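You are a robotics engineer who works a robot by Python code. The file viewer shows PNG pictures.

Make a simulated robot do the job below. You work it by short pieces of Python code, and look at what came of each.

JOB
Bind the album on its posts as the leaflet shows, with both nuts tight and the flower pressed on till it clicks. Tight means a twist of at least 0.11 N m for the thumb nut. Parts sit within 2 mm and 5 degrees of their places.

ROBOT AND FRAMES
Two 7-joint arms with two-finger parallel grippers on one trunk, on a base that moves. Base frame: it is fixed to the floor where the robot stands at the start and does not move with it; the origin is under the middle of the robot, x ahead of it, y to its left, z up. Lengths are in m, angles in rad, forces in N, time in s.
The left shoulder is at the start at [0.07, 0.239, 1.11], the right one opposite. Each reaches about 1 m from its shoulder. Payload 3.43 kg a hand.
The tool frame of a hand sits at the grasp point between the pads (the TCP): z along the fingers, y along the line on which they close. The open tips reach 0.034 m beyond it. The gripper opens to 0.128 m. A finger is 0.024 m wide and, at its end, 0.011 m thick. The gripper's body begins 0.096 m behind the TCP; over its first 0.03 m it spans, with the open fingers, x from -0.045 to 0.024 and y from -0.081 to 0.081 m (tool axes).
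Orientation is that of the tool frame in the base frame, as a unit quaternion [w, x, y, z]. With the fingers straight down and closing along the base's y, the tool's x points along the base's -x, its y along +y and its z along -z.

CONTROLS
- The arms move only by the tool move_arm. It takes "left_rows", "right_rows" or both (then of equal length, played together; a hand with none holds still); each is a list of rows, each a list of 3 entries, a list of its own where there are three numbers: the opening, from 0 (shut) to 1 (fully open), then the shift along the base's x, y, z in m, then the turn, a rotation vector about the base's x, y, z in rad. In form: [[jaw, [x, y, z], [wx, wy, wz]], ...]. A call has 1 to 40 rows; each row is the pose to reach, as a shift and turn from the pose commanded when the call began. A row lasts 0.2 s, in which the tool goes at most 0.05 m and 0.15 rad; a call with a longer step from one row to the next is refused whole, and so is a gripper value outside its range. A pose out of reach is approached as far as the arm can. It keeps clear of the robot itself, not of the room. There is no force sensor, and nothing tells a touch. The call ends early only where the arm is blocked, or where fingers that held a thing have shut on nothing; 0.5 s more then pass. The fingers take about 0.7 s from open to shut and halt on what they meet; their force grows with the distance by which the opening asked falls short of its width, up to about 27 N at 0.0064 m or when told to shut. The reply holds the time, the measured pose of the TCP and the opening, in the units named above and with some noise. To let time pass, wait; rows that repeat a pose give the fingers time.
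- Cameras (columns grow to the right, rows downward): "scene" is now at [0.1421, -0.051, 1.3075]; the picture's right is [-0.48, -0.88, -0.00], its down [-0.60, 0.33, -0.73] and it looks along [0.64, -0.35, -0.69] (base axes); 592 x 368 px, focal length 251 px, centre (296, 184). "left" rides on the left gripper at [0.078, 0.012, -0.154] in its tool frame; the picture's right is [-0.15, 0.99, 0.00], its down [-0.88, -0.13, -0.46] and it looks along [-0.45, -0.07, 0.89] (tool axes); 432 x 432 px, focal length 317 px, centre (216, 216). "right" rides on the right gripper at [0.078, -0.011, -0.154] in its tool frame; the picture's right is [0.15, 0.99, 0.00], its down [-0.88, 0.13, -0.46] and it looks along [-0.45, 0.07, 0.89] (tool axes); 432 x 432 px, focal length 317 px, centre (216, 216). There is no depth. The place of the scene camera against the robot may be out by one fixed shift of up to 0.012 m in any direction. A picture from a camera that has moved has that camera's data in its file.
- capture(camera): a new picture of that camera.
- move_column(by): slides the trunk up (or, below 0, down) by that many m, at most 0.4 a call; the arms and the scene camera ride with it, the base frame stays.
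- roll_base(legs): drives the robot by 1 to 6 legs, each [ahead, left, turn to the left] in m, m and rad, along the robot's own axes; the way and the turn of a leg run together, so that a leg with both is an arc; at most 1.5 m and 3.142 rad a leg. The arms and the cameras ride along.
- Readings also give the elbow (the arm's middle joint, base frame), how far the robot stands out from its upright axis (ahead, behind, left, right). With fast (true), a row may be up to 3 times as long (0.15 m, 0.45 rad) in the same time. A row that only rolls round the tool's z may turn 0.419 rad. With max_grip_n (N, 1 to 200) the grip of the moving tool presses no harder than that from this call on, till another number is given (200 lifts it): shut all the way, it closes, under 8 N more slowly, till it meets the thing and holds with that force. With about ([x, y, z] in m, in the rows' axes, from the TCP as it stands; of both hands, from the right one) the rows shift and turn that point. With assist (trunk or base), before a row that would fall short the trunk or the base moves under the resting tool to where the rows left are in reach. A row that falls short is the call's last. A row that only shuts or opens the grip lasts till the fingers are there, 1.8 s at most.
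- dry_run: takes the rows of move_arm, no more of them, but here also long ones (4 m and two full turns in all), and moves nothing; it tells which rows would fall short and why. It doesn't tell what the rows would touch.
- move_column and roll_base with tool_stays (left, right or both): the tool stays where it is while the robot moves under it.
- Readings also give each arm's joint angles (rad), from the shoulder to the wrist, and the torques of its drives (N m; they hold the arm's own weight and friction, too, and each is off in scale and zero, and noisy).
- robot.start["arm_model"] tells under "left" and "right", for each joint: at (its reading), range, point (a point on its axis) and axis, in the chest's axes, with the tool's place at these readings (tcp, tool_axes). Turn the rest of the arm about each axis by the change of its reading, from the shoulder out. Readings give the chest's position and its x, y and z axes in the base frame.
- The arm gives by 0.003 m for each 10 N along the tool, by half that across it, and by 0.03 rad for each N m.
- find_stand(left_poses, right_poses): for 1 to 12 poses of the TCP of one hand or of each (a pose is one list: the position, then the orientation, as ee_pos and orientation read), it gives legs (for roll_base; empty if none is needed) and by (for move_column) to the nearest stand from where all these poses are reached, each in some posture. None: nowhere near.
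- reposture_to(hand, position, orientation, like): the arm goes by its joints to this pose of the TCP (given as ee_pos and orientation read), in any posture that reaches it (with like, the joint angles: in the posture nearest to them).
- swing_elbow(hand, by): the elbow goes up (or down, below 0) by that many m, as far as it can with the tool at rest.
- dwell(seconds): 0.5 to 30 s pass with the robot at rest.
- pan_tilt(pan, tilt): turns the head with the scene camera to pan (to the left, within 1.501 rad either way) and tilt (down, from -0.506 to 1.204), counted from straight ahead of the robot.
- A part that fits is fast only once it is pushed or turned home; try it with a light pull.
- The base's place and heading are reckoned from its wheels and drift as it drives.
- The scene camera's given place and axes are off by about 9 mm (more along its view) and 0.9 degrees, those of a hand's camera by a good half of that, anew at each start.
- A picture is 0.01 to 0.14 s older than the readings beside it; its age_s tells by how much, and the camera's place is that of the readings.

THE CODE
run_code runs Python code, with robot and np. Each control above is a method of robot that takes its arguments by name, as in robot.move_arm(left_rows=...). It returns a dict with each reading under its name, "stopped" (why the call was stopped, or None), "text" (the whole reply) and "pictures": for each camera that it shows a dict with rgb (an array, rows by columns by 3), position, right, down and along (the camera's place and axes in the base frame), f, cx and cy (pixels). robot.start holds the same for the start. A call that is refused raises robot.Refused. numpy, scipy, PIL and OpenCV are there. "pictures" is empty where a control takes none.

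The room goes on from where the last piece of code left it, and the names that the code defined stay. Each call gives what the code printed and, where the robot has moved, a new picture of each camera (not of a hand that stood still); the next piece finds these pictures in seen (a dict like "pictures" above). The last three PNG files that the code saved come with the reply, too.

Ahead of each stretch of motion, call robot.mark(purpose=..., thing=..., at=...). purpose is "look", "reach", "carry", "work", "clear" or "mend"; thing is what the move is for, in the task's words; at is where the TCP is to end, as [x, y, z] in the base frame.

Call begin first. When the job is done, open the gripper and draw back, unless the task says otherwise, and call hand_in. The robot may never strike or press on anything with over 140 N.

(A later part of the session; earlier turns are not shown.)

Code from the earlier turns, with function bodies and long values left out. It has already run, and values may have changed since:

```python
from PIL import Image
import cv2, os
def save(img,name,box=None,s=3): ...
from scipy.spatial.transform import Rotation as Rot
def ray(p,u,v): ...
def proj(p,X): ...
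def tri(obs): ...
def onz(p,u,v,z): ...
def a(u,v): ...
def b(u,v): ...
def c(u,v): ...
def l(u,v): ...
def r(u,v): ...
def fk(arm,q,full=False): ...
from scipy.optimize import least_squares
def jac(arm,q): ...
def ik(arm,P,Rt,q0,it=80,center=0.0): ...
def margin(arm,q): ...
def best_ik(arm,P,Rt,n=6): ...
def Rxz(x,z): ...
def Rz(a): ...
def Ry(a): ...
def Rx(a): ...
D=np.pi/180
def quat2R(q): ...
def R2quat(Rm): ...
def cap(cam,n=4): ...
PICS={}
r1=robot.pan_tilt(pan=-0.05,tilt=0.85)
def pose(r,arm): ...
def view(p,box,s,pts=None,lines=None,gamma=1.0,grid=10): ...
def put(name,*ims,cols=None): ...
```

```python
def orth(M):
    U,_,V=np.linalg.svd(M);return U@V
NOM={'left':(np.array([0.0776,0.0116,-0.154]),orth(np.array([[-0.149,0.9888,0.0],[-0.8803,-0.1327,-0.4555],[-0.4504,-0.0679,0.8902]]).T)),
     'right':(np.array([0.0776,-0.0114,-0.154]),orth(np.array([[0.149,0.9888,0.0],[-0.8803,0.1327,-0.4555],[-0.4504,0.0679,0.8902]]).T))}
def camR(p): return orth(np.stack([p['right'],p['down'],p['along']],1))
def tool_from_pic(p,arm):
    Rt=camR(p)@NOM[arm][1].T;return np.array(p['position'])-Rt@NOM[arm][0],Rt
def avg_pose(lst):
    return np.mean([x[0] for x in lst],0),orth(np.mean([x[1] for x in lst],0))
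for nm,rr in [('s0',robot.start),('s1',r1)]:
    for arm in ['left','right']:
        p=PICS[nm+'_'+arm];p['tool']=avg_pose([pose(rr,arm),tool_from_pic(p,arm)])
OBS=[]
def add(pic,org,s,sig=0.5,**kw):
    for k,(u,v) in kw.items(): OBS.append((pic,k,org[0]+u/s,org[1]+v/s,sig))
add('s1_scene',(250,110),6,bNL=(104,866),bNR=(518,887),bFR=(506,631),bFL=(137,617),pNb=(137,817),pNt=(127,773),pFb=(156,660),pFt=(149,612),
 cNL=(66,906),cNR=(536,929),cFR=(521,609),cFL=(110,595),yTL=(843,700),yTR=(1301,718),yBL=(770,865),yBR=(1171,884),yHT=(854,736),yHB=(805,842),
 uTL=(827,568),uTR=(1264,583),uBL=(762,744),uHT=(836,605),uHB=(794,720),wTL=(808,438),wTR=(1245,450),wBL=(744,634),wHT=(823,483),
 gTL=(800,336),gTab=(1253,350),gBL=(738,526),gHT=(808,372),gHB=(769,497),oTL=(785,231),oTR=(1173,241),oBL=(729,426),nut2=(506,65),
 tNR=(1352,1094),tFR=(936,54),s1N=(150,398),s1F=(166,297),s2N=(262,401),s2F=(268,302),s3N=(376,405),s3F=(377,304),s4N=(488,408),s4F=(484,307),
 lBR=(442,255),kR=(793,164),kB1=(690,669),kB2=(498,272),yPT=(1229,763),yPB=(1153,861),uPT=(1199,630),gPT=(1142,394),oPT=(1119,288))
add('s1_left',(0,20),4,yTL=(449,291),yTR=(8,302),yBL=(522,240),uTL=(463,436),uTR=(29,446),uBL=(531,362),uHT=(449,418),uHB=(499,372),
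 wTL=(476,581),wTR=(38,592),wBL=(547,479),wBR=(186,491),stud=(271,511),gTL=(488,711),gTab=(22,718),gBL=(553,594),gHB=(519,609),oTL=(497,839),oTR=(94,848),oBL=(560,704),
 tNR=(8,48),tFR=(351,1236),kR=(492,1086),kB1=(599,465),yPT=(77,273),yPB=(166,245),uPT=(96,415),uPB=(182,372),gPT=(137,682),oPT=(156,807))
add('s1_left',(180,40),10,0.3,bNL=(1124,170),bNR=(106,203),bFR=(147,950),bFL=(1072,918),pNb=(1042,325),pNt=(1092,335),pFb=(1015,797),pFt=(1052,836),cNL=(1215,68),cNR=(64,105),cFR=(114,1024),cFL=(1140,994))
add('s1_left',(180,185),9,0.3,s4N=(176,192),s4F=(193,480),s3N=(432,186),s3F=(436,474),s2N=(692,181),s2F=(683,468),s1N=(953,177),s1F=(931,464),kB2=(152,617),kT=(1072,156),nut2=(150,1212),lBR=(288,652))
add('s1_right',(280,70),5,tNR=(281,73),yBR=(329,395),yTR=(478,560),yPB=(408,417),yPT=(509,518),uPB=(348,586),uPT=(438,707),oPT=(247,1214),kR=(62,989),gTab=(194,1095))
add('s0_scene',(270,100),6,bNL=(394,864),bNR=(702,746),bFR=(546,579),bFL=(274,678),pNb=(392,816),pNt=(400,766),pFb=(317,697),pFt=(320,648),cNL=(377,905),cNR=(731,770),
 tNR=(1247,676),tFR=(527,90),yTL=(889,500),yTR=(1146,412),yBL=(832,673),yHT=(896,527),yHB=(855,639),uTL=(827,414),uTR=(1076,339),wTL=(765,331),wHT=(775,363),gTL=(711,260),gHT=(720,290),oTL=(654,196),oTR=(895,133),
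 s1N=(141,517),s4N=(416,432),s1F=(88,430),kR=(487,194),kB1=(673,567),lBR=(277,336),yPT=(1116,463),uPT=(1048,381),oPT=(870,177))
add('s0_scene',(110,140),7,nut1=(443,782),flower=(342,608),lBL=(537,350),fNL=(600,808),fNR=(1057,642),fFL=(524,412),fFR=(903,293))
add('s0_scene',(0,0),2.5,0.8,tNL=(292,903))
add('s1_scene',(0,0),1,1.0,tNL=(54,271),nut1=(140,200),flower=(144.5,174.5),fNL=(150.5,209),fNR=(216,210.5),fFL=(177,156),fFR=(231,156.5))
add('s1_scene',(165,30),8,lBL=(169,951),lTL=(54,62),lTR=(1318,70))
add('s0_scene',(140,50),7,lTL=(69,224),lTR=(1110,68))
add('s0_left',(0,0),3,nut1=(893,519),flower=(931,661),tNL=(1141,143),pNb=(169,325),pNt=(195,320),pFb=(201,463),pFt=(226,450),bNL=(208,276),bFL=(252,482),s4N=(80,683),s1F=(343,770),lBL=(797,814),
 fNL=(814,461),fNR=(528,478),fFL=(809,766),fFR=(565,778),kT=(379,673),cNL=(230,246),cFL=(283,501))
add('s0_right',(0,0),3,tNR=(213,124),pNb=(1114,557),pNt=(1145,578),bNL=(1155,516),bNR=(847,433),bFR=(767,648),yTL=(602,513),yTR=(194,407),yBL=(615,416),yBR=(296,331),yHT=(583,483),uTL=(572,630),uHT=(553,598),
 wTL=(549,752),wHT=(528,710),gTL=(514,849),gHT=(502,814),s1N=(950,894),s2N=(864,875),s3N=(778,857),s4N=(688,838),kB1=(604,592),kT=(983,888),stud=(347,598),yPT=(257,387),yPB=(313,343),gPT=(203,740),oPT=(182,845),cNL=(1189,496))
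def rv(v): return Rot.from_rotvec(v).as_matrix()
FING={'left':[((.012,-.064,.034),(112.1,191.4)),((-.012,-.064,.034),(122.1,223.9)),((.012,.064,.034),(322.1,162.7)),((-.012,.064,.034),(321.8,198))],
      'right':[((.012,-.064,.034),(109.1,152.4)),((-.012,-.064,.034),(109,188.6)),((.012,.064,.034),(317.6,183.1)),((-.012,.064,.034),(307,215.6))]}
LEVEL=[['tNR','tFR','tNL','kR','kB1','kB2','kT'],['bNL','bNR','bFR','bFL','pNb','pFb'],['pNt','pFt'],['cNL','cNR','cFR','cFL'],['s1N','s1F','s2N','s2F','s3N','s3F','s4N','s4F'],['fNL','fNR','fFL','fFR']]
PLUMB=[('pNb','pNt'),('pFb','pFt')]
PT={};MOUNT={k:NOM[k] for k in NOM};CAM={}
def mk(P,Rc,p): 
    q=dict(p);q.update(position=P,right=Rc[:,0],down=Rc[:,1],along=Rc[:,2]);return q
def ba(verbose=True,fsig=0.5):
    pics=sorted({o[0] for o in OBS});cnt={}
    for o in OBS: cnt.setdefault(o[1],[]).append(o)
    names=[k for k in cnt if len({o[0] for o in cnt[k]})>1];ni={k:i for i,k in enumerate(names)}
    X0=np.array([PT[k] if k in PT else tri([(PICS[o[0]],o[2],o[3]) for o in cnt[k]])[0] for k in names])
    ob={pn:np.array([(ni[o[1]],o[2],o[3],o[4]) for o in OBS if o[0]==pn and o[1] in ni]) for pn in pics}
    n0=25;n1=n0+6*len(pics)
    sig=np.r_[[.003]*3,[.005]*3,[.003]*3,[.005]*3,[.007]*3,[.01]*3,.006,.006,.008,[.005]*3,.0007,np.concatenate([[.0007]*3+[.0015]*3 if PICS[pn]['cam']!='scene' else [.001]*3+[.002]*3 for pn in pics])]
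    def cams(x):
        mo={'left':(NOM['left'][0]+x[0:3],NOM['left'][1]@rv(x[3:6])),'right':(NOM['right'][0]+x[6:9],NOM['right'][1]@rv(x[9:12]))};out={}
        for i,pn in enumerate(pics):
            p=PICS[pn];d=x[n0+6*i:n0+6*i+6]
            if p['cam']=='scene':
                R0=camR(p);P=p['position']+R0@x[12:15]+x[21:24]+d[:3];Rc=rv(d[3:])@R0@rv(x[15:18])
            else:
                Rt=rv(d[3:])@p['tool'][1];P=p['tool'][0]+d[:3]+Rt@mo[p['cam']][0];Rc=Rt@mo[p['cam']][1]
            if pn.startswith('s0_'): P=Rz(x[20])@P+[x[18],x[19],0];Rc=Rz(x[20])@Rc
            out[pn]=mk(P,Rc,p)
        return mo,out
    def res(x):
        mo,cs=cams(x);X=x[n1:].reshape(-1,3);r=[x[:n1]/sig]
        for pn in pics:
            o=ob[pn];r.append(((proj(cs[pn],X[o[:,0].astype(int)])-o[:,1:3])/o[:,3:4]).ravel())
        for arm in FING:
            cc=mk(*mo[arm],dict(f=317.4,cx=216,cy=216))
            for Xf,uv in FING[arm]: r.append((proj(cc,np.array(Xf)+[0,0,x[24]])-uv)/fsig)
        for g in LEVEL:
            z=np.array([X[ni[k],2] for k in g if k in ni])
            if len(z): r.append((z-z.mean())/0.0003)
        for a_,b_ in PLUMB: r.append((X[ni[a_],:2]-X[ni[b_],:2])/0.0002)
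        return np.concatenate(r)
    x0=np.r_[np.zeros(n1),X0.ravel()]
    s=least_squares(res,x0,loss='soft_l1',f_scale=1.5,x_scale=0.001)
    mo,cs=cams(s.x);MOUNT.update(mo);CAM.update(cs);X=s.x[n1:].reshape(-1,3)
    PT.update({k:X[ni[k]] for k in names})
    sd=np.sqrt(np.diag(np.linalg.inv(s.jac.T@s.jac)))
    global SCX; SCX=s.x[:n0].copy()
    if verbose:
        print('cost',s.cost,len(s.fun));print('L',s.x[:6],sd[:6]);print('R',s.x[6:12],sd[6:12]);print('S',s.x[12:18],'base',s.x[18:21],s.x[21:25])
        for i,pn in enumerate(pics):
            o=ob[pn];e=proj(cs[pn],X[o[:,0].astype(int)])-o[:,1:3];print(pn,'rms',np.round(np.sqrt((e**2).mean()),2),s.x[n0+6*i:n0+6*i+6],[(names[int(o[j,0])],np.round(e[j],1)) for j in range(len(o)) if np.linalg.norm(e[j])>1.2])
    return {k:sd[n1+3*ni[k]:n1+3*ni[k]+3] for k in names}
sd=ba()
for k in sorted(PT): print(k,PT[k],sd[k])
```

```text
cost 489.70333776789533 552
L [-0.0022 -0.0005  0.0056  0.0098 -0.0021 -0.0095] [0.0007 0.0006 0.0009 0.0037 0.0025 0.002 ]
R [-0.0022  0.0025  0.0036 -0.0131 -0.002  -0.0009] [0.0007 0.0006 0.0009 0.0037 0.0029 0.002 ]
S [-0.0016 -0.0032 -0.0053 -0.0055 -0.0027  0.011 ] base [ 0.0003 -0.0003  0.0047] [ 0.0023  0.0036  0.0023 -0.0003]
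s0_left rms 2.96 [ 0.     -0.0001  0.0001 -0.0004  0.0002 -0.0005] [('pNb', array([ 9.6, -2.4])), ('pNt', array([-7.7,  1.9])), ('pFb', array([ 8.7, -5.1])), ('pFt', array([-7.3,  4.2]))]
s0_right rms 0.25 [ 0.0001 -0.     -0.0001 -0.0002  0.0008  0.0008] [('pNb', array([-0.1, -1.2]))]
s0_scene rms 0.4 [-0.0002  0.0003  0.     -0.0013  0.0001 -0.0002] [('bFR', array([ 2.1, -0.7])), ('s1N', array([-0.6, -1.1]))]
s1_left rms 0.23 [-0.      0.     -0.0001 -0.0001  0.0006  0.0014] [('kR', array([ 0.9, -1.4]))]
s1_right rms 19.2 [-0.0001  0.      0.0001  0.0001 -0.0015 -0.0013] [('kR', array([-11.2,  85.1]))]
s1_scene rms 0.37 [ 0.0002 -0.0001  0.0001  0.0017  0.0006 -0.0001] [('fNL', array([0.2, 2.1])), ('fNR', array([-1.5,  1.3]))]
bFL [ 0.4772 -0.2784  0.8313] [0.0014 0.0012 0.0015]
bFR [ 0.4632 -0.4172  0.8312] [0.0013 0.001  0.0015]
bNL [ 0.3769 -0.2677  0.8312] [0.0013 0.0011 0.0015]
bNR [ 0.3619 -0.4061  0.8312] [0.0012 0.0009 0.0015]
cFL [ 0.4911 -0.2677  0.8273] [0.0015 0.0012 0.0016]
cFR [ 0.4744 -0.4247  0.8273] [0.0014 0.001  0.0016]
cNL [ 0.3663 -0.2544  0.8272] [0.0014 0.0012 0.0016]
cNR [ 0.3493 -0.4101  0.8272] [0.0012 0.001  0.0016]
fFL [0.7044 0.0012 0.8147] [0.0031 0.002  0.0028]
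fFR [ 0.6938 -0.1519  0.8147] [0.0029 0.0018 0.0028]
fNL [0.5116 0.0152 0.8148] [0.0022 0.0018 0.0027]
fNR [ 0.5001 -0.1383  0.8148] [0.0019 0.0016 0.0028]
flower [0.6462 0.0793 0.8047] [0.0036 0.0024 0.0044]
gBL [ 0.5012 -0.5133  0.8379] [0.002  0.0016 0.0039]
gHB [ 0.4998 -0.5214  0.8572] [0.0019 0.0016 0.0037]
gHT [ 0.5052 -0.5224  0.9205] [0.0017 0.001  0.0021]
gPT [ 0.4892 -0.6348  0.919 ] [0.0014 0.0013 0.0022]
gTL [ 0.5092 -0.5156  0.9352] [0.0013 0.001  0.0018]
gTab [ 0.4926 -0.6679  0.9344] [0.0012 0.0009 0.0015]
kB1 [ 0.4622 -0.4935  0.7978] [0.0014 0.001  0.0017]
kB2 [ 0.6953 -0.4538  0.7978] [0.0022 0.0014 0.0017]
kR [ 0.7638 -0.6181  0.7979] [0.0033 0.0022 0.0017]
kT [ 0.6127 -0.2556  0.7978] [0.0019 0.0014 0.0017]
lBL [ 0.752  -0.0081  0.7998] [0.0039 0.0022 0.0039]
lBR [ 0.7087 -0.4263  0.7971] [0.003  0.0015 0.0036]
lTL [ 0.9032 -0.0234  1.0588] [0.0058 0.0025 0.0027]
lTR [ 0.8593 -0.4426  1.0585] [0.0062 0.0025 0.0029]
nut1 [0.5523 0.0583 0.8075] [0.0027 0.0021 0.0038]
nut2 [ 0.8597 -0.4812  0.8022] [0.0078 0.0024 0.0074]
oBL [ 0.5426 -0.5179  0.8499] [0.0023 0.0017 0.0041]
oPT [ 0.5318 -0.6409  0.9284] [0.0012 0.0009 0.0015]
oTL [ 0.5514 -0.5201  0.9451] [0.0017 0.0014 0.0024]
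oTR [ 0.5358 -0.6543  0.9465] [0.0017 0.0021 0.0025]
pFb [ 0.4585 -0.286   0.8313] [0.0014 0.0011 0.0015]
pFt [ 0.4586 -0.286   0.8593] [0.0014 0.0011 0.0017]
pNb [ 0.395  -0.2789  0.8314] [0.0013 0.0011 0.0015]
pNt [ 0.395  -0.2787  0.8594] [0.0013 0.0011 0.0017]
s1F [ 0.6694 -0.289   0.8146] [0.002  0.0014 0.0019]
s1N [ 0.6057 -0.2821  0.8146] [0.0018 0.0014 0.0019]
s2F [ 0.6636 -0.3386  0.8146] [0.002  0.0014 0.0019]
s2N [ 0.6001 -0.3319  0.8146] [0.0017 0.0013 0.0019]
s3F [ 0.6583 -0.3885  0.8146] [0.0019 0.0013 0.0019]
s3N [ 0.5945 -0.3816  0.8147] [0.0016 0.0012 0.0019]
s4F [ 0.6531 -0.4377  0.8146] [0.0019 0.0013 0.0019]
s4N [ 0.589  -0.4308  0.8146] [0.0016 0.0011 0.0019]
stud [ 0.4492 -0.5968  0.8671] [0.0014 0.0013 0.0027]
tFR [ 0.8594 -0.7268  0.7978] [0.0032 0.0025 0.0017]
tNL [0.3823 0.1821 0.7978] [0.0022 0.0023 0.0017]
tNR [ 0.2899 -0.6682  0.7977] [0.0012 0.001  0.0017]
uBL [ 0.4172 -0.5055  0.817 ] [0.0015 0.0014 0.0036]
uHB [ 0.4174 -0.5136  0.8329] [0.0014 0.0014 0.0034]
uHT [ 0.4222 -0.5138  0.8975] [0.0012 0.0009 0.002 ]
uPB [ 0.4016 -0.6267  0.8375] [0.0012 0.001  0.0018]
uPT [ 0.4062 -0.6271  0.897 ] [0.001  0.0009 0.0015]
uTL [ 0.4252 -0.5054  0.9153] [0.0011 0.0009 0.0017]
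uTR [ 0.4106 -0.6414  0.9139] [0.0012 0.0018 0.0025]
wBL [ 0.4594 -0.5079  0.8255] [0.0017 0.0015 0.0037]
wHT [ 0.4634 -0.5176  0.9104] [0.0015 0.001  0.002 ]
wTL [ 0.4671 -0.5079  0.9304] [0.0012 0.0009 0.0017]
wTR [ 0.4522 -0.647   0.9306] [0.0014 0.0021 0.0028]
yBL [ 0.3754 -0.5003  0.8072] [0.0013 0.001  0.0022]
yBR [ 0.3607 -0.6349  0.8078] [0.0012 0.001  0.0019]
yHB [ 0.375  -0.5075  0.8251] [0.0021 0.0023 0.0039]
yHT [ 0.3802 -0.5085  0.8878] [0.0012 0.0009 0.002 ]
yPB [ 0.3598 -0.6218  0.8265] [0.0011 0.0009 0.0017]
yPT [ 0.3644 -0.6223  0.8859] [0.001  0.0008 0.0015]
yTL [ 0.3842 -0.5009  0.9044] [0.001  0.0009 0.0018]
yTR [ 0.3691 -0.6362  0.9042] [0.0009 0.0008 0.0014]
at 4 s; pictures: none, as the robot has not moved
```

```python
sw={'pNb':'pNt','pNt':'pNb','pFb':'pFt','pFt':'pFb'}
OBS=[(o[0],sw[o[1]],*o[2:]) if o[0]=='s0_left' and o[1] in sw else o for o in OBS]
OBS=[o for o in OBS if (o[0],o[1]) not in [('s1_right','kR'),('s0_scene','bFR'),('s1_scene','fNL'),('s1_scene','fNR'),('s0_scene','kR')]]
sd=ba()
for k in ['bNL','bNR','bFL','bFR','pNt','pFt','uTL','uTR','uBL','tNR']: print(k,PT[k])
psi=np.arctan2(*(PT['tNL']-PT['tNR'])[[1,0]])-np.pi/2;print(psi/D)
T=Rz(psi);U=-T[:,1];V=T[:,0];Z=np.array([0,0,1.])
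ch=np.array(r1['chest position'])
def sweep(arm,P,Rt,q0,steps=25,h=0.08):
    q,e=ik(arm,P,Rt,q0,200);out=[q] if e<1e-3 else []
    for sg in [1,-1]:
        qq=q.copy();prev=None
        for i in range(steps):
            n=np.linalg.svd(jac(arm,qq)[2])[2][-1]
            if prev is None: n=n*sg*np.sign(n[0])
            elif n@prev<0: n=-n
            prev=n;q2,e=ik(arm,P,Rt,qq+h*n*3,30)
            if e>1e-3 or np.linalg.norm(q2-qq)<0.02: break
            qq=q2
            out=out+[qq] if sg>0 else [qq]+out
    for q in out: print('  ',np.round(q,2),'m',round(margin(arm,q).min(),2),'elbow',np.round(fk(arm,q,True)[2][3]+ch,2))
RL=Rxz(-U,-Z)
for P in [(0.42,-0.342,1.13),(0.42,-0.342,0.88),(0.62,-0.44,0.84)]:
    print(P);sweep('left',np.array(P)-ch,RL,[1.5,0.1,-1.1,1.7,-1.1,1.7,-2.8],8)
```

```text
cost 62.88322054549059 542
L [-0.0015  0.      0.0059  0.0059 -0.0043 -0.0073] [0.0007 0.0006 0.0009 0.0034 0.0026 0.002 ]
R [-0.0023  0.0024  0.0036 -0.0128 -0.002  -0.0003] [0.0007 0.0006 0.0009 0.0036 0.0029 0.002 ]
S [-0.0015 -0.0029 -0.0052 -0.0028 -0.001   0.0133] base [0.0015 0.0003 0.0027] [ 0.0022  0.0042  0.0021 -0.0003]
s0_left rms 0.3 [-0.      0.0001 -0.0001 -0.0002  0.0002 -0.0001] []
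s0_right rms 0.27 [ 0.0001 -0.0003  0.0001 -0.0002  0.     -0.0004] [('pNb', array([-0.3, -1.4]))]
s0_scene rms 0.3 [-0.0002  0.0003 -0.     -0.0011  0.0001  0.0008] [('s1N', array([-0.5, -1.1]))]
s1_left rms 0.15 [-0.0003 -0.0001  0.0001 -0.0004  0.0005  0.0004] []
s1_right rms 0.32 [ 0.0001  0.0002 -0.0002  0.0002 -0.0006 -0.0001] []
s1_scene rms 0.25 [ 0.0003 -0.0001  0.0001  0.0013  0.0005 -0.0012] []
bNL [ 0.3782 -0.2681  0.8314]
bNR [ 0.3626 -0.4064  0.8314]
bFL [ 0.4785 -0.2792  0.8315]
bFR [ 0.4639 -0.4181  0.8315]
pNt [ 0.396  -0.2796  0.8613]
pFt [ 0.4595 -0.2869  0.8613]
uTL [ 0.4253 -0.5059  0.9158]
uTR [ 0.4101 -0.6418  0.9145]
uBL [ 0.4176 -0.5061  0.8175]
tNR [ 0.2897 -0.6682  0.7978]
-6.433485648524892
(0.42, -0.342, 1.13)
   [ 1.77  0.14 -1.05  1.89 -1.17  2.01 -2.93] m 0.0 elbow [ 0.49 -0.05  1.21]
   [ 1.79  0.15 -1.08  1.89 -1.16  1.98 -2.95] m 0.03 elbow [ 0.48 -0.04  1.22]
   [ 1.89  0.2  -1.2   1.89 -1.11  1.86 -3.  ] m 0.0 elbow [ 0.47 -0.03  1.26]
(0.42, -0.342, 0.88)
   [ 1.23  0.17 -1.2   2.13 -1.71  2.01 -2.96] m 0.0 elbow [ 0.48 -0.04  0.98]
   [ 1.29  0.19 -1.27  2.13 -1.68  1.92 -2.95] m 0.05 elbow [ 0.48 -0.03  1.  ]
   [ 1.42  0.22 -1.4   2.13 -1.62  1.77 -2.94] m 0.06 elbow [ 0.49 -0.02  1.05]
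   [ 1.54  0.23 -1.52  2.13 -1.57  1.62 -2.93] m 0.07 elbow [ 0.49 -0.01  1.1 ]
   [ 1.67  0.23 -1.65  2.13 -1.52  1.47 -2.94] m 0.06 elbow [ 0.49 -0.01  1.15]
   [ 1.79  0.21 -1.78  2.13 -1.47  1.32 -2.95] m 0.05 elbow [ 0.49 -0.02  1.2 ]
   [ 1.91  0.18 -1.91  2.13 -1.41  1.17 -2.97] m 0.03 elbow [ 0.48 -0.03  1.24]
   [ 2.02  0.13 -2.03  2.13 -1.35  1.02 -3.  ] m 0.0 elbow [ 0.46 -0.05  1.28]
(0.62, -0.44, 0.84)
at 4 s; pictures: none, as the robot has not moved
```

```python
from scipy.ndimage import gaussian_filter1d
CMD={a_:PICS['s1_'+a_]['tool'] for a_ in ['left','right']};JAW={'left':1.0,'right':1.0};LAST=r1;LOG=[]
def W(P=None,R=None,gap=None,v=0.2,w=0.68,t=None): return dict(P=P,R=R,gap=gap,v=v,w=w,t=t)
def path(arm,wps,sm=0.1,start=None):
    P,Rm=CMD[arm] if start is None else start;j=JAW[arm];dt=0.01
    q=Rot.from_matrix(Rm).as_quat();out=[np.r_[P,q,j]]
    for w in wps:
        P2=P if w['P'] is None else np.array(w['P'],float);R2=Rm if w['R'] is None else w['R'];j2=j if w['gap'] is None else w['gap']/0.128
        rvv=Rot.from_matrix(R2@Rm.T).as_rotvec();t=max(np.linalg.norm(P2-P)/w['v'],np.linalg.norm(rvv)/w['w'],w['t'] or 0.02);n=int(np.ceil(t/dt))
        for i in range(1,n+1):
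            s=i/n;qq=Rot.from_matrix(rv(rvv*s)@Rm).as_quat()
            if qq@q<0: qq=-qq
            q=qq;out.append(np.r_[P+(P2-P)*s,q,j+(j2-j)*s])
        P,Rm,j=P2,R2,j2
    out=np.array(out);k=int(2*sm/dt+.5)
    out=np.vstack([np.repeat(out[:1],k,0),out,np.repeat(out[-1:],k,0)])
    out=gaussian_filter1d(out,sm/dt,axis=0,mode='nearest',truncate=2.0)
    n=int(np.ceil((len(out)-1)*dt/0.2));idx=np.round(np.linspace(0,len(out)-1,n+1)).astype(int)[1:]
    return [(o[:3],Rot.from_quat(o[3:7]).as_matrix(),float(np.clip(o[7],0,1))) for o in out[idx]]
def torows(arm,pp):
    P0_,R0_=CMD[arm]
    return [[j,[float(x) for x in P-P0_],[float(x) for x in Rot.from_matrix(Rm@R0_.T).as_rotvec()]] for P,Rm,j in pp]
def report(r,arms=('left','right')):
    print('t',r['time'],'stopped',r['stopped'],'chest z',r['chest position'][2])
    for a_ in arms:
        P,Rm=pose(r,a_);print(a_,'pos',P,'err mm',np.round((P-CMD[a_][0])*1e3,1),'rot mrad',np.round(Rot.from_matrix(Rm@CMD[a_][1].T).as_rotvec()*1e3,1),'gap',r[a_+'_finger_gap'],'\n   q',r[a_+'_joint angles'],'tau',r[a_+'_joint torques'],'elbow',r[a_+'_elbow'])
def play(pp,quiet=False,**kw):
    global LAST
    n=max(len(x) for x in pp.values());pp={a_:x+[x[-1]]*(n-len(x)) for a_,x in pp.items()}
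    for i in range(0,n,40):
        r=robot.move_arm(**{a_+'_rows':torows(a_,x[i:i+40]) for a_,x in pp.items()},**kw);LAST=r
        for a_,x in pp.items():
            e=x[i:i+40][-1];CMD[a_]=(e[0].copy(),e[1].copy());JAW[a_]=e[2]
        LOG.append(({k:v for k,v in r.items() if k!='pictures'},dict(CMD)))
        if r['stopped']:
            print('STOPPED',r['text']);report(r);raise RuntimeError('stopped')
    if not quiet: report(r,pp.keys())
    return r
def go(left=None,right=None,sm=0.1,**kw):
    return play({a_:path(a_,w,sm) for a_,w in [('left',left),('right',right)] if w},**kw)
def dry(left=None,right=None):
    pp={a_:path(a_,w) for a_,w in [('left',left),('right',right)] if w}
    n=max(len(x) for x in pp.values());pp={a_:x+[x[-1]]*(n-len(x)) for a_,x in pp.items()}
    idx=np.unique(np.round(np.linspace(0,n-1,min(n,40))).astype(int))
    r=robot.dry_run(**{a_+'_rows':torows(a_,[x[i] for i in idx]) for a_,x in pp.items()});print(n,'rows:',r['text']);return r
def follow(arm,wps,every=4):
    q=np.array(LAST[arm+'_joint angles']);ch=np.array(LAST['chest position']);pp=path(arm,wps)
    for i,(P,Rm,j) in enumerate(pp):
        q,e=ik(arm,P-ch,Rm,q,14,0.03)
        if i%every==0 or i==len(pp)-1: print(i,np.round(P,3),np.round(q,2),round(e,4),round(margin(arm,q).min(),2),np.round(fk(arm,q,True)[2][3]+ch,2))
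for k in 'yuwgo': 
    d=PT[k+'TL']-PT[k+'BL'];print(k,np.arctan2(d@V,d[2])/D,np.linalg.norm(d),T.T@PT[k+'TL'],T.T@PT[k+'BL'])
lean=4.8*D;UP=V*np.sin(lean)+Z*np.cos(lean);NRM=np.cross(U,UP)
edge=PT['uTL']+0.136*U-0.049*UP-0.001*NRM
AC=np.mean([PT[k] for k in ['bNL','bNR','bFL','bFR']],0);print(edge,AC,NRM)
for sg in [1,-1]:
    Rg=Rxz(sg*UP,-U);Rh=Rxz(sg*V,-U);Pg=edge+0.006*U
    Ph=np.r_[AC[:2],1.04]+0.074*U
    wps=[W(edge+0.084*U,Rg,0.022),W(Pg),W(Pg+0.14*UP),W(Ph,Rh)]
    print('sg',sg);rr=dry(right=wps);follow('right',wps)
print(rr.keys())
RL=Rxz(U,-Z)
wl=[W(np.r_[AC[:2],1.13],RL),W(np.r_[AC[:2],0.87]),W(np.r_[AC[:2],0.93]),W([0.62,-0.435,0.93]),W([0.62,-0.435,0.84])]
dry(left=wl);follow('left',wl)
```

```text
y 5.0624368303514435 0.09770722088226218 [ 0.4381 -0.455   0.9048] [ 0.4295 -0.4554  0.8075]
u 4.416517567671931 0.09863711773267969 [ 0.4793 -0.4551  0.9158] [ 0.4717 -0.4562  0.8175]
w 3.987863129255628 0.10521134363775791 [ 0.5212 -0.453   0.931 ] [ 0.5139 -0.454   0.826 ]
g 4.611940033324243 0.09759653511168125 [ 0.5638 -0.4561  0.9359] [ 0.556  -0.4548  0.8386]
o 5.14601654817418 0.09564576073736905 [ 0.6062 -0.456   0.9459] [ 0.5976 -0.4549  0.8507]
[ 0.407  -0.6407  0.8669] [ 0.4208 -0.343   0.8314] [-0.9902  0.1117  0.0837]
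sg 1
35 rows: right hand would fall short: row 33, 34, 35 (row 33: joint 5, 7 at its end (1 is at the shoulder); short by 0.009 m and 0.052 rad; another posture of the arm reaches the last pose; with assist the robot looks for a place from which the rows are in reach)
0 [ 0.348 -0.809  1.061] [ 0.31  2.09 -0.14  2.17  2.11 -1.47  0.46] 0.0 0.34 [ 0.04 -0.93  1.32]
4 [ 0.36  -0.789  1.016] [ 0.06  2.01 -0.12  1.98  2.37 -1.49  0.6 ] 0.0 0.49 [ 0.09 -0.95  1.29]
8 [ 0.372 -0.768  0.968] [-0.17  1.86 -0.08  1.82  2.61 -1.5   0.76] 0.0 0.25 [ 0.12 -0.97  1.22]
12 [ 0.384 -0.747  0.92 ] [-0.48  1.67  0.06  1.72  2.84 -1.46  0.94] 0.0 0.02 [ 0.12 -0.99  1.14]
16 [ 0.396 -0.725  0.872] [-1.15  1.65  0.51  1.65  2.86 -1.36  0.89] 0.1337 0.0 [ 0.13 -0.98  1.11]
20 [ 0.411 -0.647  0.929] [-1.15  1.62  0.63  1.91  2.86 -1.1   1.06] 0.1385 0.0 [ 0.12 -0.99  1.1 ]
24 [ 0.417 -0.605  1.013] [-0.21  1.33  0.12  2.13  2.86 -0.95  1.98] 0.0 0.0 [ 0.08 -0.98  1.01]
28 [ 0.415 -0.521  1.025] [ 0.23  1.31 -0.33  2.29  2.76 -0.68  2.63] 0.0 0.1 [ 0.13 -0.97  1.  ]
32 [ 0.413 -0.438  1.037] [ 1.02  1.27 -1.2   2.41  2.86 -0.35  3.  ] 0.0197 0.0 [ 0.21 -0.96  1.04]
34 [ 0.412 -0.417  1.04 ] [ 1.17  1.23 -1.36  2.44  2.86 -0.27  3.  ] 0.0615 0.0 [ 0.23 -0.95  1.05]
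sg -1
34 rows: right hand would fall short: row 15, 16, 17, 18, 19, 20, 21, 22, 23, 24, 25, 26, 27, 28, 29, 30, 31, 32, 33, 34 (row 15: joint 3, 5 at its end (1 is at the shoulder); short by 0.009 m and 0.087 rad; another posture of the arm reaches the last pose; with assist the robot looks for a place from which the rows are in reach)
0 [ 0.348 -0.809  1.061] [ 0.34  2.08 -0.16  2.18  2.1  -1.46  0.44] 0.0 0.33 [ 0.03 -0.94  1.31]
4 [ 0.361 -0.787  1.012] [ 0.86  1.97 -0.73  2.24  2.12 -1.17  0.04] 0.0 0.28 [-0.02 -0.96  1.22]
8 [ 0.374 -0.764  0.959] [ 1.17  1.94 -1.31  2.16  2.44 -0.9  -0.73] 0.0 0.35 [-0.04 -0.97  1.17]
12 [ 0.388 -0.742  0.907] [ 1.52  1.78 -1.94  1.95  2.86 -1.02 -1.58] 0.0108 0.0 [ 0.01 -0.98  1.1 ]
16 [ 0.401 -0.689  0.867] [ 1.44  1.5  -2.15  1.74  2.86 -1.26 -2.22] 0.1502 0.0 [ 0.13 -0.98  1.09]
20 [ 0.416 -0.648  0.978] [ 1.19  1.59 -1.59  1.97  2.86 -1.08 -1.9 ] 0.1203 0.0 [ 0.09 -0.99  1.1 ]
24 [ 0.416 -0.58   1.016] [ 1.28  1.55 -1.56  2.15  2.86 -0.86 -1.36] 0.1127 0.0 [ 0.11 -0.99  1.1 ]
28 [ 0.414 -0.498  1.028] [ 0.54  1.35 -0.69  2.33  2.86 -0.57 -0.48] 0.0027 0.0 [ 0.15 -0.97  1.03]
32 [ 0.413 -0.42   1.04 ] [ 0.88  1.2  -1.01  2.43  2.57 -0.32  0.34] 0.0 0.08 [ 0.22 -0.95  1.01]
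33 [ 0.412 -0.417  1.04 ] [ 0.89  1.19 -1.02  2.44  2.55 -0.31  0.39] 0.0 0.08 [ 0.23 -0.95  1.01]
dict_keys(['stopped', 'text', 'right hand would fall short', 'pictures'])
29 rows: every row is in reach
0 [ 0.44  -0.379  1.167] [ 1.94  0.1  -1.18  1.7  -1.12  1.92 -1.36] 0.0 0.09 [ 0.47 -0.07  1.28]
4 [ 0.433 -0.366  1.154] [ 2.04  0.17 -1.34  1.77 -1.04  1.76 -0.91] 0.0 0.25 [ 0.45 -0.04  1.31]
8 [ 0.426 -0.353  1.14 ] [ 2.14  0.22 -1.48  1.84 -0.98  1.62 -0.42] 0.0 0.38 [ 0.43 -0.02  1.34]
12 [ 0.421 -0.343  1.086] [ 2.15  0.25 -1.61  1.96 -1.01  1.46 -0.02] 0.0 0.54 [ 0.42 -0.01  1.34]
16 [ 0.421 -0.343  0.928] [ 1.95  0.21 -1.81  2.11 -1.32  1.25  0.13] 0.0 0.4 [ 0.47 -0.02  1.26]
20 [ 0.453 -0.358  0.93 ] [ 1.93  0.19 -1.81  1.99 -1.3   1.28  0.04] 0.0 0.52 [ 0.47 -0.03  1.25]
24 [ 0.596 -0.424  0.93 ] [ 1.83  0.01 -1.81  1.4  -1.27  1.4  -0.35] 0.0 0.41 [ 0.49 -0.11  1.21]
28 [ 0.62  -0.435  0.84 ] [ 1.69 -0.04 -1.87  1.28 -1.36  1.32 -0.4 ] 0.0 0.36 [ 0.49 -0.13  1.15]
at 4 s; pictures: scene
```

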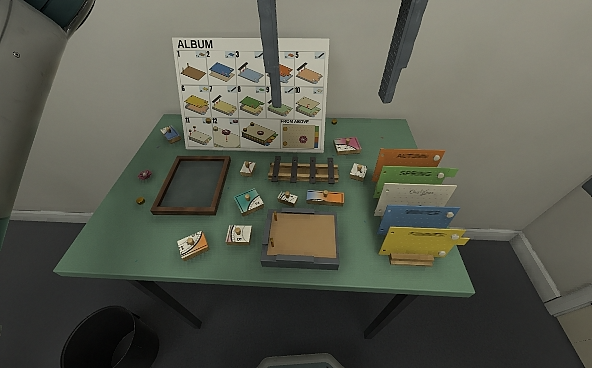

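```python
Rg=Rxz(UP,-U);Rh=Rxz(V,-U)
HC=np.array([0.47,-0.355,1.04])
Ppre=edge+0.095*U
ch=np.array(LAST['chest position'])
print('pre');sweep('right',Ppre-ch,Rg,[0.1,0.9,-0.2,1.7,-0.5,1.3,-1.6],6)
print('hand');sweep('right',HC+0.074*U-ch,Rh,[0.1,0.9,-0.2,2.2,-0.5,.6,0],6)
q0=np.array(LAST['right_joint angles'])
for like in [[0.1,0.9,-0.2,1.7,-0.5,1.3,-1.6],[0.3,1.2,-0.5,1.7,-0.2,1.3,-1.9]]:
    q1,e=ik('right',Ppre-ch,Rg,like,200);print(q1,e)
    for s in np.linspace(0,1,11):
        P,Rt,pts,_=fk('right',q0+(q1-q0)*s,True);print(round(s,1),'tip',P+ch+Rt[:,2]*.034,'wrist',pts[5]+ch,'cam',P+ch+Rt@NOM['right'][0])
```

```text
pre
   [ 0.15  1.52 -0.8   1.68  0.03  1.34 -2.14] m 0.67 elbow [ 0.1  -0.99  1.07]
   [-0.01  1.51 -0.62  1.68  0.02  1.34 -2.12] m 0.67 elbow [ 0.1  -0.99  1.07]
   [-0.16  1.49 -0.44  1.68 -0.01  1.34 -2.1 ] m 0.67 elbow [ 0.09 -0.99  1.06]
   [-0.3   1.45 -0.27  1.68 -0.05  1.34 -2.05] m 0.67 elbow [ 0.08 -0.98  1.05]
   [-0.38  1.39 -0.11  1.68 -0.13  1.34 -1.96] m 0.66 elbow [ 0.07 -0.98  1.02]
   [-0.4   1.29  0.02  1.68 -0.24  1.37 -1.84] m 0.64 elbow [ 0.06 -0.97  0.99]
   [-0.38  1.18  0.12  1.68 -0.36  1.41 -1.71] m 0.6 elbow [ 0.04 -0.96  0.95]
   [-0.33  1.07  0.21  1.68 -0.47  1.46 -1.58] m 0.54 elbow [ 0.04 -0.94  0.91]
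   [-0.28  0.96  0.3   1.68 -0.59  1.54 -1.45] m 0.47 elbow [ 0.04 -0.92  0.87]
   [-0.21  0.85  0.39  1.68 -0.69  1.63 -1.33] m 0.38 elbow [ 0.04 -0.89  0.84]
   [-0.14  0.73  0.47  1.68 -0.78  1.73 -1.22] m 0.28 elbow [ 0.06 -0.86  0.8 ]
   [-0.06  0.63  0.57  1.68 -0.87  1.84 -1.11] m 0.17 elbow [ 0.08 -0.83  0.77]
   [ 0.02  0.53  0.66  1.68 -0.94  1.96 -1.01] m 0.04 elbow [ 0.11 -0.79  0.75]
hand
   [ 0.4   0.54 -0.06  2.29 -1.28  1.13  1.07] m 0.23 elbow [ 0.25 -0.78  0.79]
   [ 0.42  0.67 -0.17  2.29 -1.22  0.98  1.01] m 0.23 elbow [ 0.24 -0.82  0.81]
   [ 0.45  0.78 -0.28  2.29 -1.15  0.84  0.94] m 0.23 elbow [ 0.24 -0.86  0.85]
   [ 0.51  0.89 -0.4   2.29 -1.06  0.72  0.86] m 0.23 elbow [ 0.23 -0.88  0.88]
   [ 0.58  0.97 -0.53  2.29 -0.96  0.63  0.76] m 0.23 elbow [ 0.23 -0.9   0.91]
   [ 0.66  1.03 -0.66  2.29 -0.85  0.55  0.65] m 0.23 elbow [ 0.24 -0.92  0.94]
   [ 0.75  1.08 -0.78  2.29 -0.73  0.49  0.54] m 0.23 elbow [ 0.24 -0.93  0.97]
   [ 0.84  1.12 -0.91  2.29 -0.61  0.45  0.42] m 0.23 elbow [ 0.24 -0.93  0.99]
   [ 0.94  1.15 -1.04  2.29 -0.49  0.42  0.3 ] m 0.23 elbow [ 0.24 -0.94  1.01]
   [ 1.04  1.17 -1.16  2.29 -0.36  0.4   0.17] m 0.23 elbow [ 0.25 -0.94  1.02]
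   [ 1.14  1.18 -1.28  2.29 -0.23  0.38  0.04] m 0.23 elbow [ 0.25 -0.94  1.04]
   [ 1.24  1.19 -1.41  2.29 -0.11  0.37 -0.08] m 0.23 elbow [ 0.25 -0.95  1.06]
   [ 1.34  1.2  -1.53  2.29  0.02  0.37 -0.21] m 0.23 elbow [ 0.25 -0.95  1.07]
[-0.3764  1.1841  0.1218  1.6796 -0.3575  1.4067 -1.7098] 9.694004414729102e-08
0.0 tip [ 0.3428 -0.8121  1.0342] wrist [ 0.3416 -0.8118  1.3042] cam [ 0.2644 -0.8231  1.2219]
0.1 tip [ 0.4578 -0.8281  1.023 ] wrist [ 0.3669 -0.8287  1.2772] cam [ 0.3266 -0.8592  1.1757]
0.2 tip [ 0.5568 -0.837   1.0344] wrist [ 0.389  -0.846   1.2457] cam [ 0.3933 -0.8926  1.1423]
0.3 tip [ 0.6302 -0.8371  1.0596] wrist [ 0.4073 -0.8637  1.2096] cam [ 0.4555 -0.92    1.1238]
0.4 tip [ 0.6726 -0.828   1.087 ] wrist [ 0.421  -0.8813  1.1693] cam [ 0.5041 -0.9384  1.1173]
0.5 tip [ 0.6836 -0.8098  1.1048] wrist [ 0.4295 -0.8988  1.125 ] cam [ 0.5323 -0.9458  1.1158]
0.6 tip [ 0.6663 -0.7842  1.103 ] wrist [ 0.432  -0.9157  1.0774] cam [ 0.5373 -0.9417  1.1102]
0.7 tip [ 0.6257 -0.7547  1.076 ] wrist [ 0.4278 -0.9317  1.0269] cam [ 0.5204 -0.9284  1.0922]
0.8 tip [ 0.5661 -0.7271  1.0232] wrist [ 0.4164 -0.9464  0.9743] cam [ 0.4849 -0.9107  1.0573]
0.9 tip [ 0.4905 -0.7075  0.9499] wrist [ 0.3972 -0.9592  0.9207] cam [ 0.4349 -0.8952  1.0064]
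1.0 tip [ 0.4001 -0.7013  0.8669] wrist [ 0.3699 -0.9696  0.8671] cam [ 0.3742 -0.8876  0.9452]
[-0.1241  1.4957 -0.4917  1.6796  0.0004  1.336  -2.1042] 1.9405753174868752e-07
0.0 tip [ 0.3428 -0.8121  1.0342] wrist [ 0.3416 -0.8118  1.3042] cam [ 0.2644 -0.8231  1.2219]
0.1 tip [ 0.4401 -0.8362  1.0158] wrist [ 0.3624 -0.8353  1.2744] cam [ 0.3168 -0.8662  1.1752]
0.2 tip [ 0.5255 -0.8576  1.0125] wrist [ 0.3803 -0.8578  1.2402] cam [ 0.3737 -0.9081  1.1387]
0.3 tip [ 0.593  -0.8703  1.0187] wrist [ 0.3949 -0.879   1.202 ] cam [ 0.429  -0.9434  1.1151]
0.4 tip [ 0.6388 -0.8697  1.027 ] wrist [ 0.4057 -0.8987  1.1603] cam [ 0.4761 -0.9663  1.1025]
0.5 tip [ 0.6606 -0.8537  1.0301] wrist [ 0.4123 -0.9164  1.1154] cam [ 0.5086 -0.9726  1.0953]
0.6 tip [ 0.6573 -0.8242  1.0216] wrist [ 0.4141 -0.932   1.0681] cam [ 0.5219 -0.9623  1.0858]
0.7 tip [ 0.6281 -0.7861  0.9985] wrist [ 0.411  -0.9453  1.0189] cam [ 0.5134 -0.9399  1.0671]
0.8 tip [ 0.5737 -0.7473  0.9613] wrist [ 0.4027 -0.9561  0.9685] cam [ 0.4832 -0.9138  1.0361]
0.9 tip [ 0.496  -0.7164  0.9148] wrist [ 0.389  -0.9643  0.9176] cam [ 0.4346 -0.8939  0.9938]
1.0 tip [ 0.4001 -0.7013  0.8669] wrist [ 0.37   -0.9696  0.867 ] cam [ 0.3742 -0.8876  0.9452]
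at 4 s; pictures: none, as the robot has not moved
```

```python
def snap(name,cams=('left','right','scene'),n=4):
    for k in cams:
        p=cap(k,n);p['cmd']=dict(CMD);p['read']={a:b for a,b in LAST.items() if a!='pictures'}
        if k!='scene':
            p['tool']=avg_pose([pose(LAST,k),tool_from_pic(p,k)])
            P,Rt=p['tool'];CAM[name+'_'+k]=mk(P+Rt@MOUNT[k][0],Rt@MOUNT[k][1],p)
        else:
            R0=camR(p);CAM[name+'_'+k]=mk(p['position']+R0@SCX[12:15]+SCX[21:24],R0@rv(SCX[15:18]),p)
        PICS[name+'_'+k]=p
PLW=np.r_[HC[:2],1.125]-0.012*U
robot.mark(purpose='reach',thing='blue page (left hand waits to take it over)',at=PLW.tolist())
go(left=[W(PLW,RL,0.122)],right=[W(gap=0.022,t=1.2)])
snap('s2')
Pt=np.array([0.41,-0.77,1.04])
q1,e=ik('right',Pt-ch,Rg,[0.1,1.3,-0.2,1.7,-0.3,1.3,-1.6],200);print(q1,e)
robot.mark(purpose='reach',thing='blue page',at=Pt.tolist())
try:
    LAST=robot.reposture_to(hand='right',position=Pt.tolist(),orientation=R2quat(Rg),like=q1.tolist());CMD['right']=(Pt,Rg);report(LAST)
except robot.Refused as ex: print('refused',ex)
```

```text
t 7.6 stopped None chest z 1.1097
left pos [ 0.47   -0.3416  1.124 ] err mm [-1.3  1.5 -1. ] rot mrad [ 4.  -4.5 -3.7] gap 0.125 
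   q [2.199, 0.241, -1.646, 1.778, -0.963, 1.532, -0.19] tau [24.85, 2.95, 5.49, -2.72, 0.32, -0.55, -0.1] elbow [0.4121, -0.0045, 1.3561]
right pos [ 0.3463 -0.8107  1.0647] err mm [-1.6 -0.6  1.2] rot mrad [ 3.7 -5.6  1.1] gap 0.0219 
   q [0.368, 2.094, -0.169, 2.187, 2.107, -1.473, 0.449] tau [5.41, 17.73, 8.37, -4.61, 0.01, -0.06, 0.16] elbow [0.0282, -0.9297, 1.3177]
[-0.457   1.28    0.5638  1.7352 -0.2574  1.4536 -1.3556] 1.1264746564761233e-06
t 12.8 stopped None chest z 1.1094
left pos [ 0.4697 -0.3416  1.1245] err mm [-1.6  1.5 -0.5] rot mrad [ 4.  -4.5 -3.7] gap 0.125 
   q [2.199, 0.243, -1.646, 1.78, -0.963, 1.532, -0.188] tau [25.07, 1.77, 5.17, -2.97, 0.36, -0.61, 0.02] elbow [0.4121, -0.0045, 1.3561]
right pos [ 0.4097 -0.7705  1.0403] err mm [-0.3 -0.5  0.3] rot mrad [ 4.4  5.1 -5. ] gap 0.0219 
   q [-0.534, 1.285, 0.632, 1.751, -0.244, 1.443, -1.363] tau [5.7, 21.44, 10.6, 0.46, 1.09, 0.03, 0.05] elbow [0.0447, -0.9745, 1.0103]
at 13 s; pictures: scene, right, left
```

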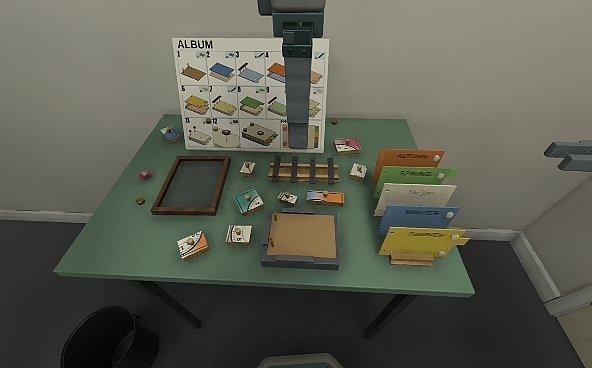

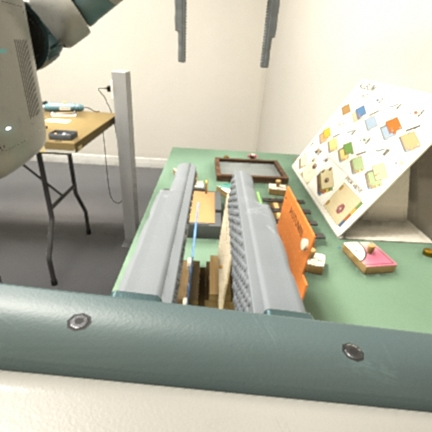

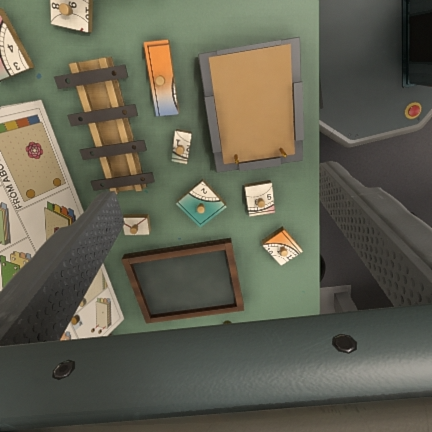

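```python
snap('s3')
def over(pn,box,s,names=None,**kw):
    cc=CAM[pn];names=names or list(PT)
    return view(cc,box,s,pts=[proj(cc,PT[k]) for k in names if (PT[k]-cc['position'])@cc['along']>0.02],**kw)
put('a.png',over('s3_left',(30,25,320,330),4.5))
put('b.png',over('s3_right',(150,70,432,330),5))
```

```text
at 13 s; pictures: a.png, b.png
```

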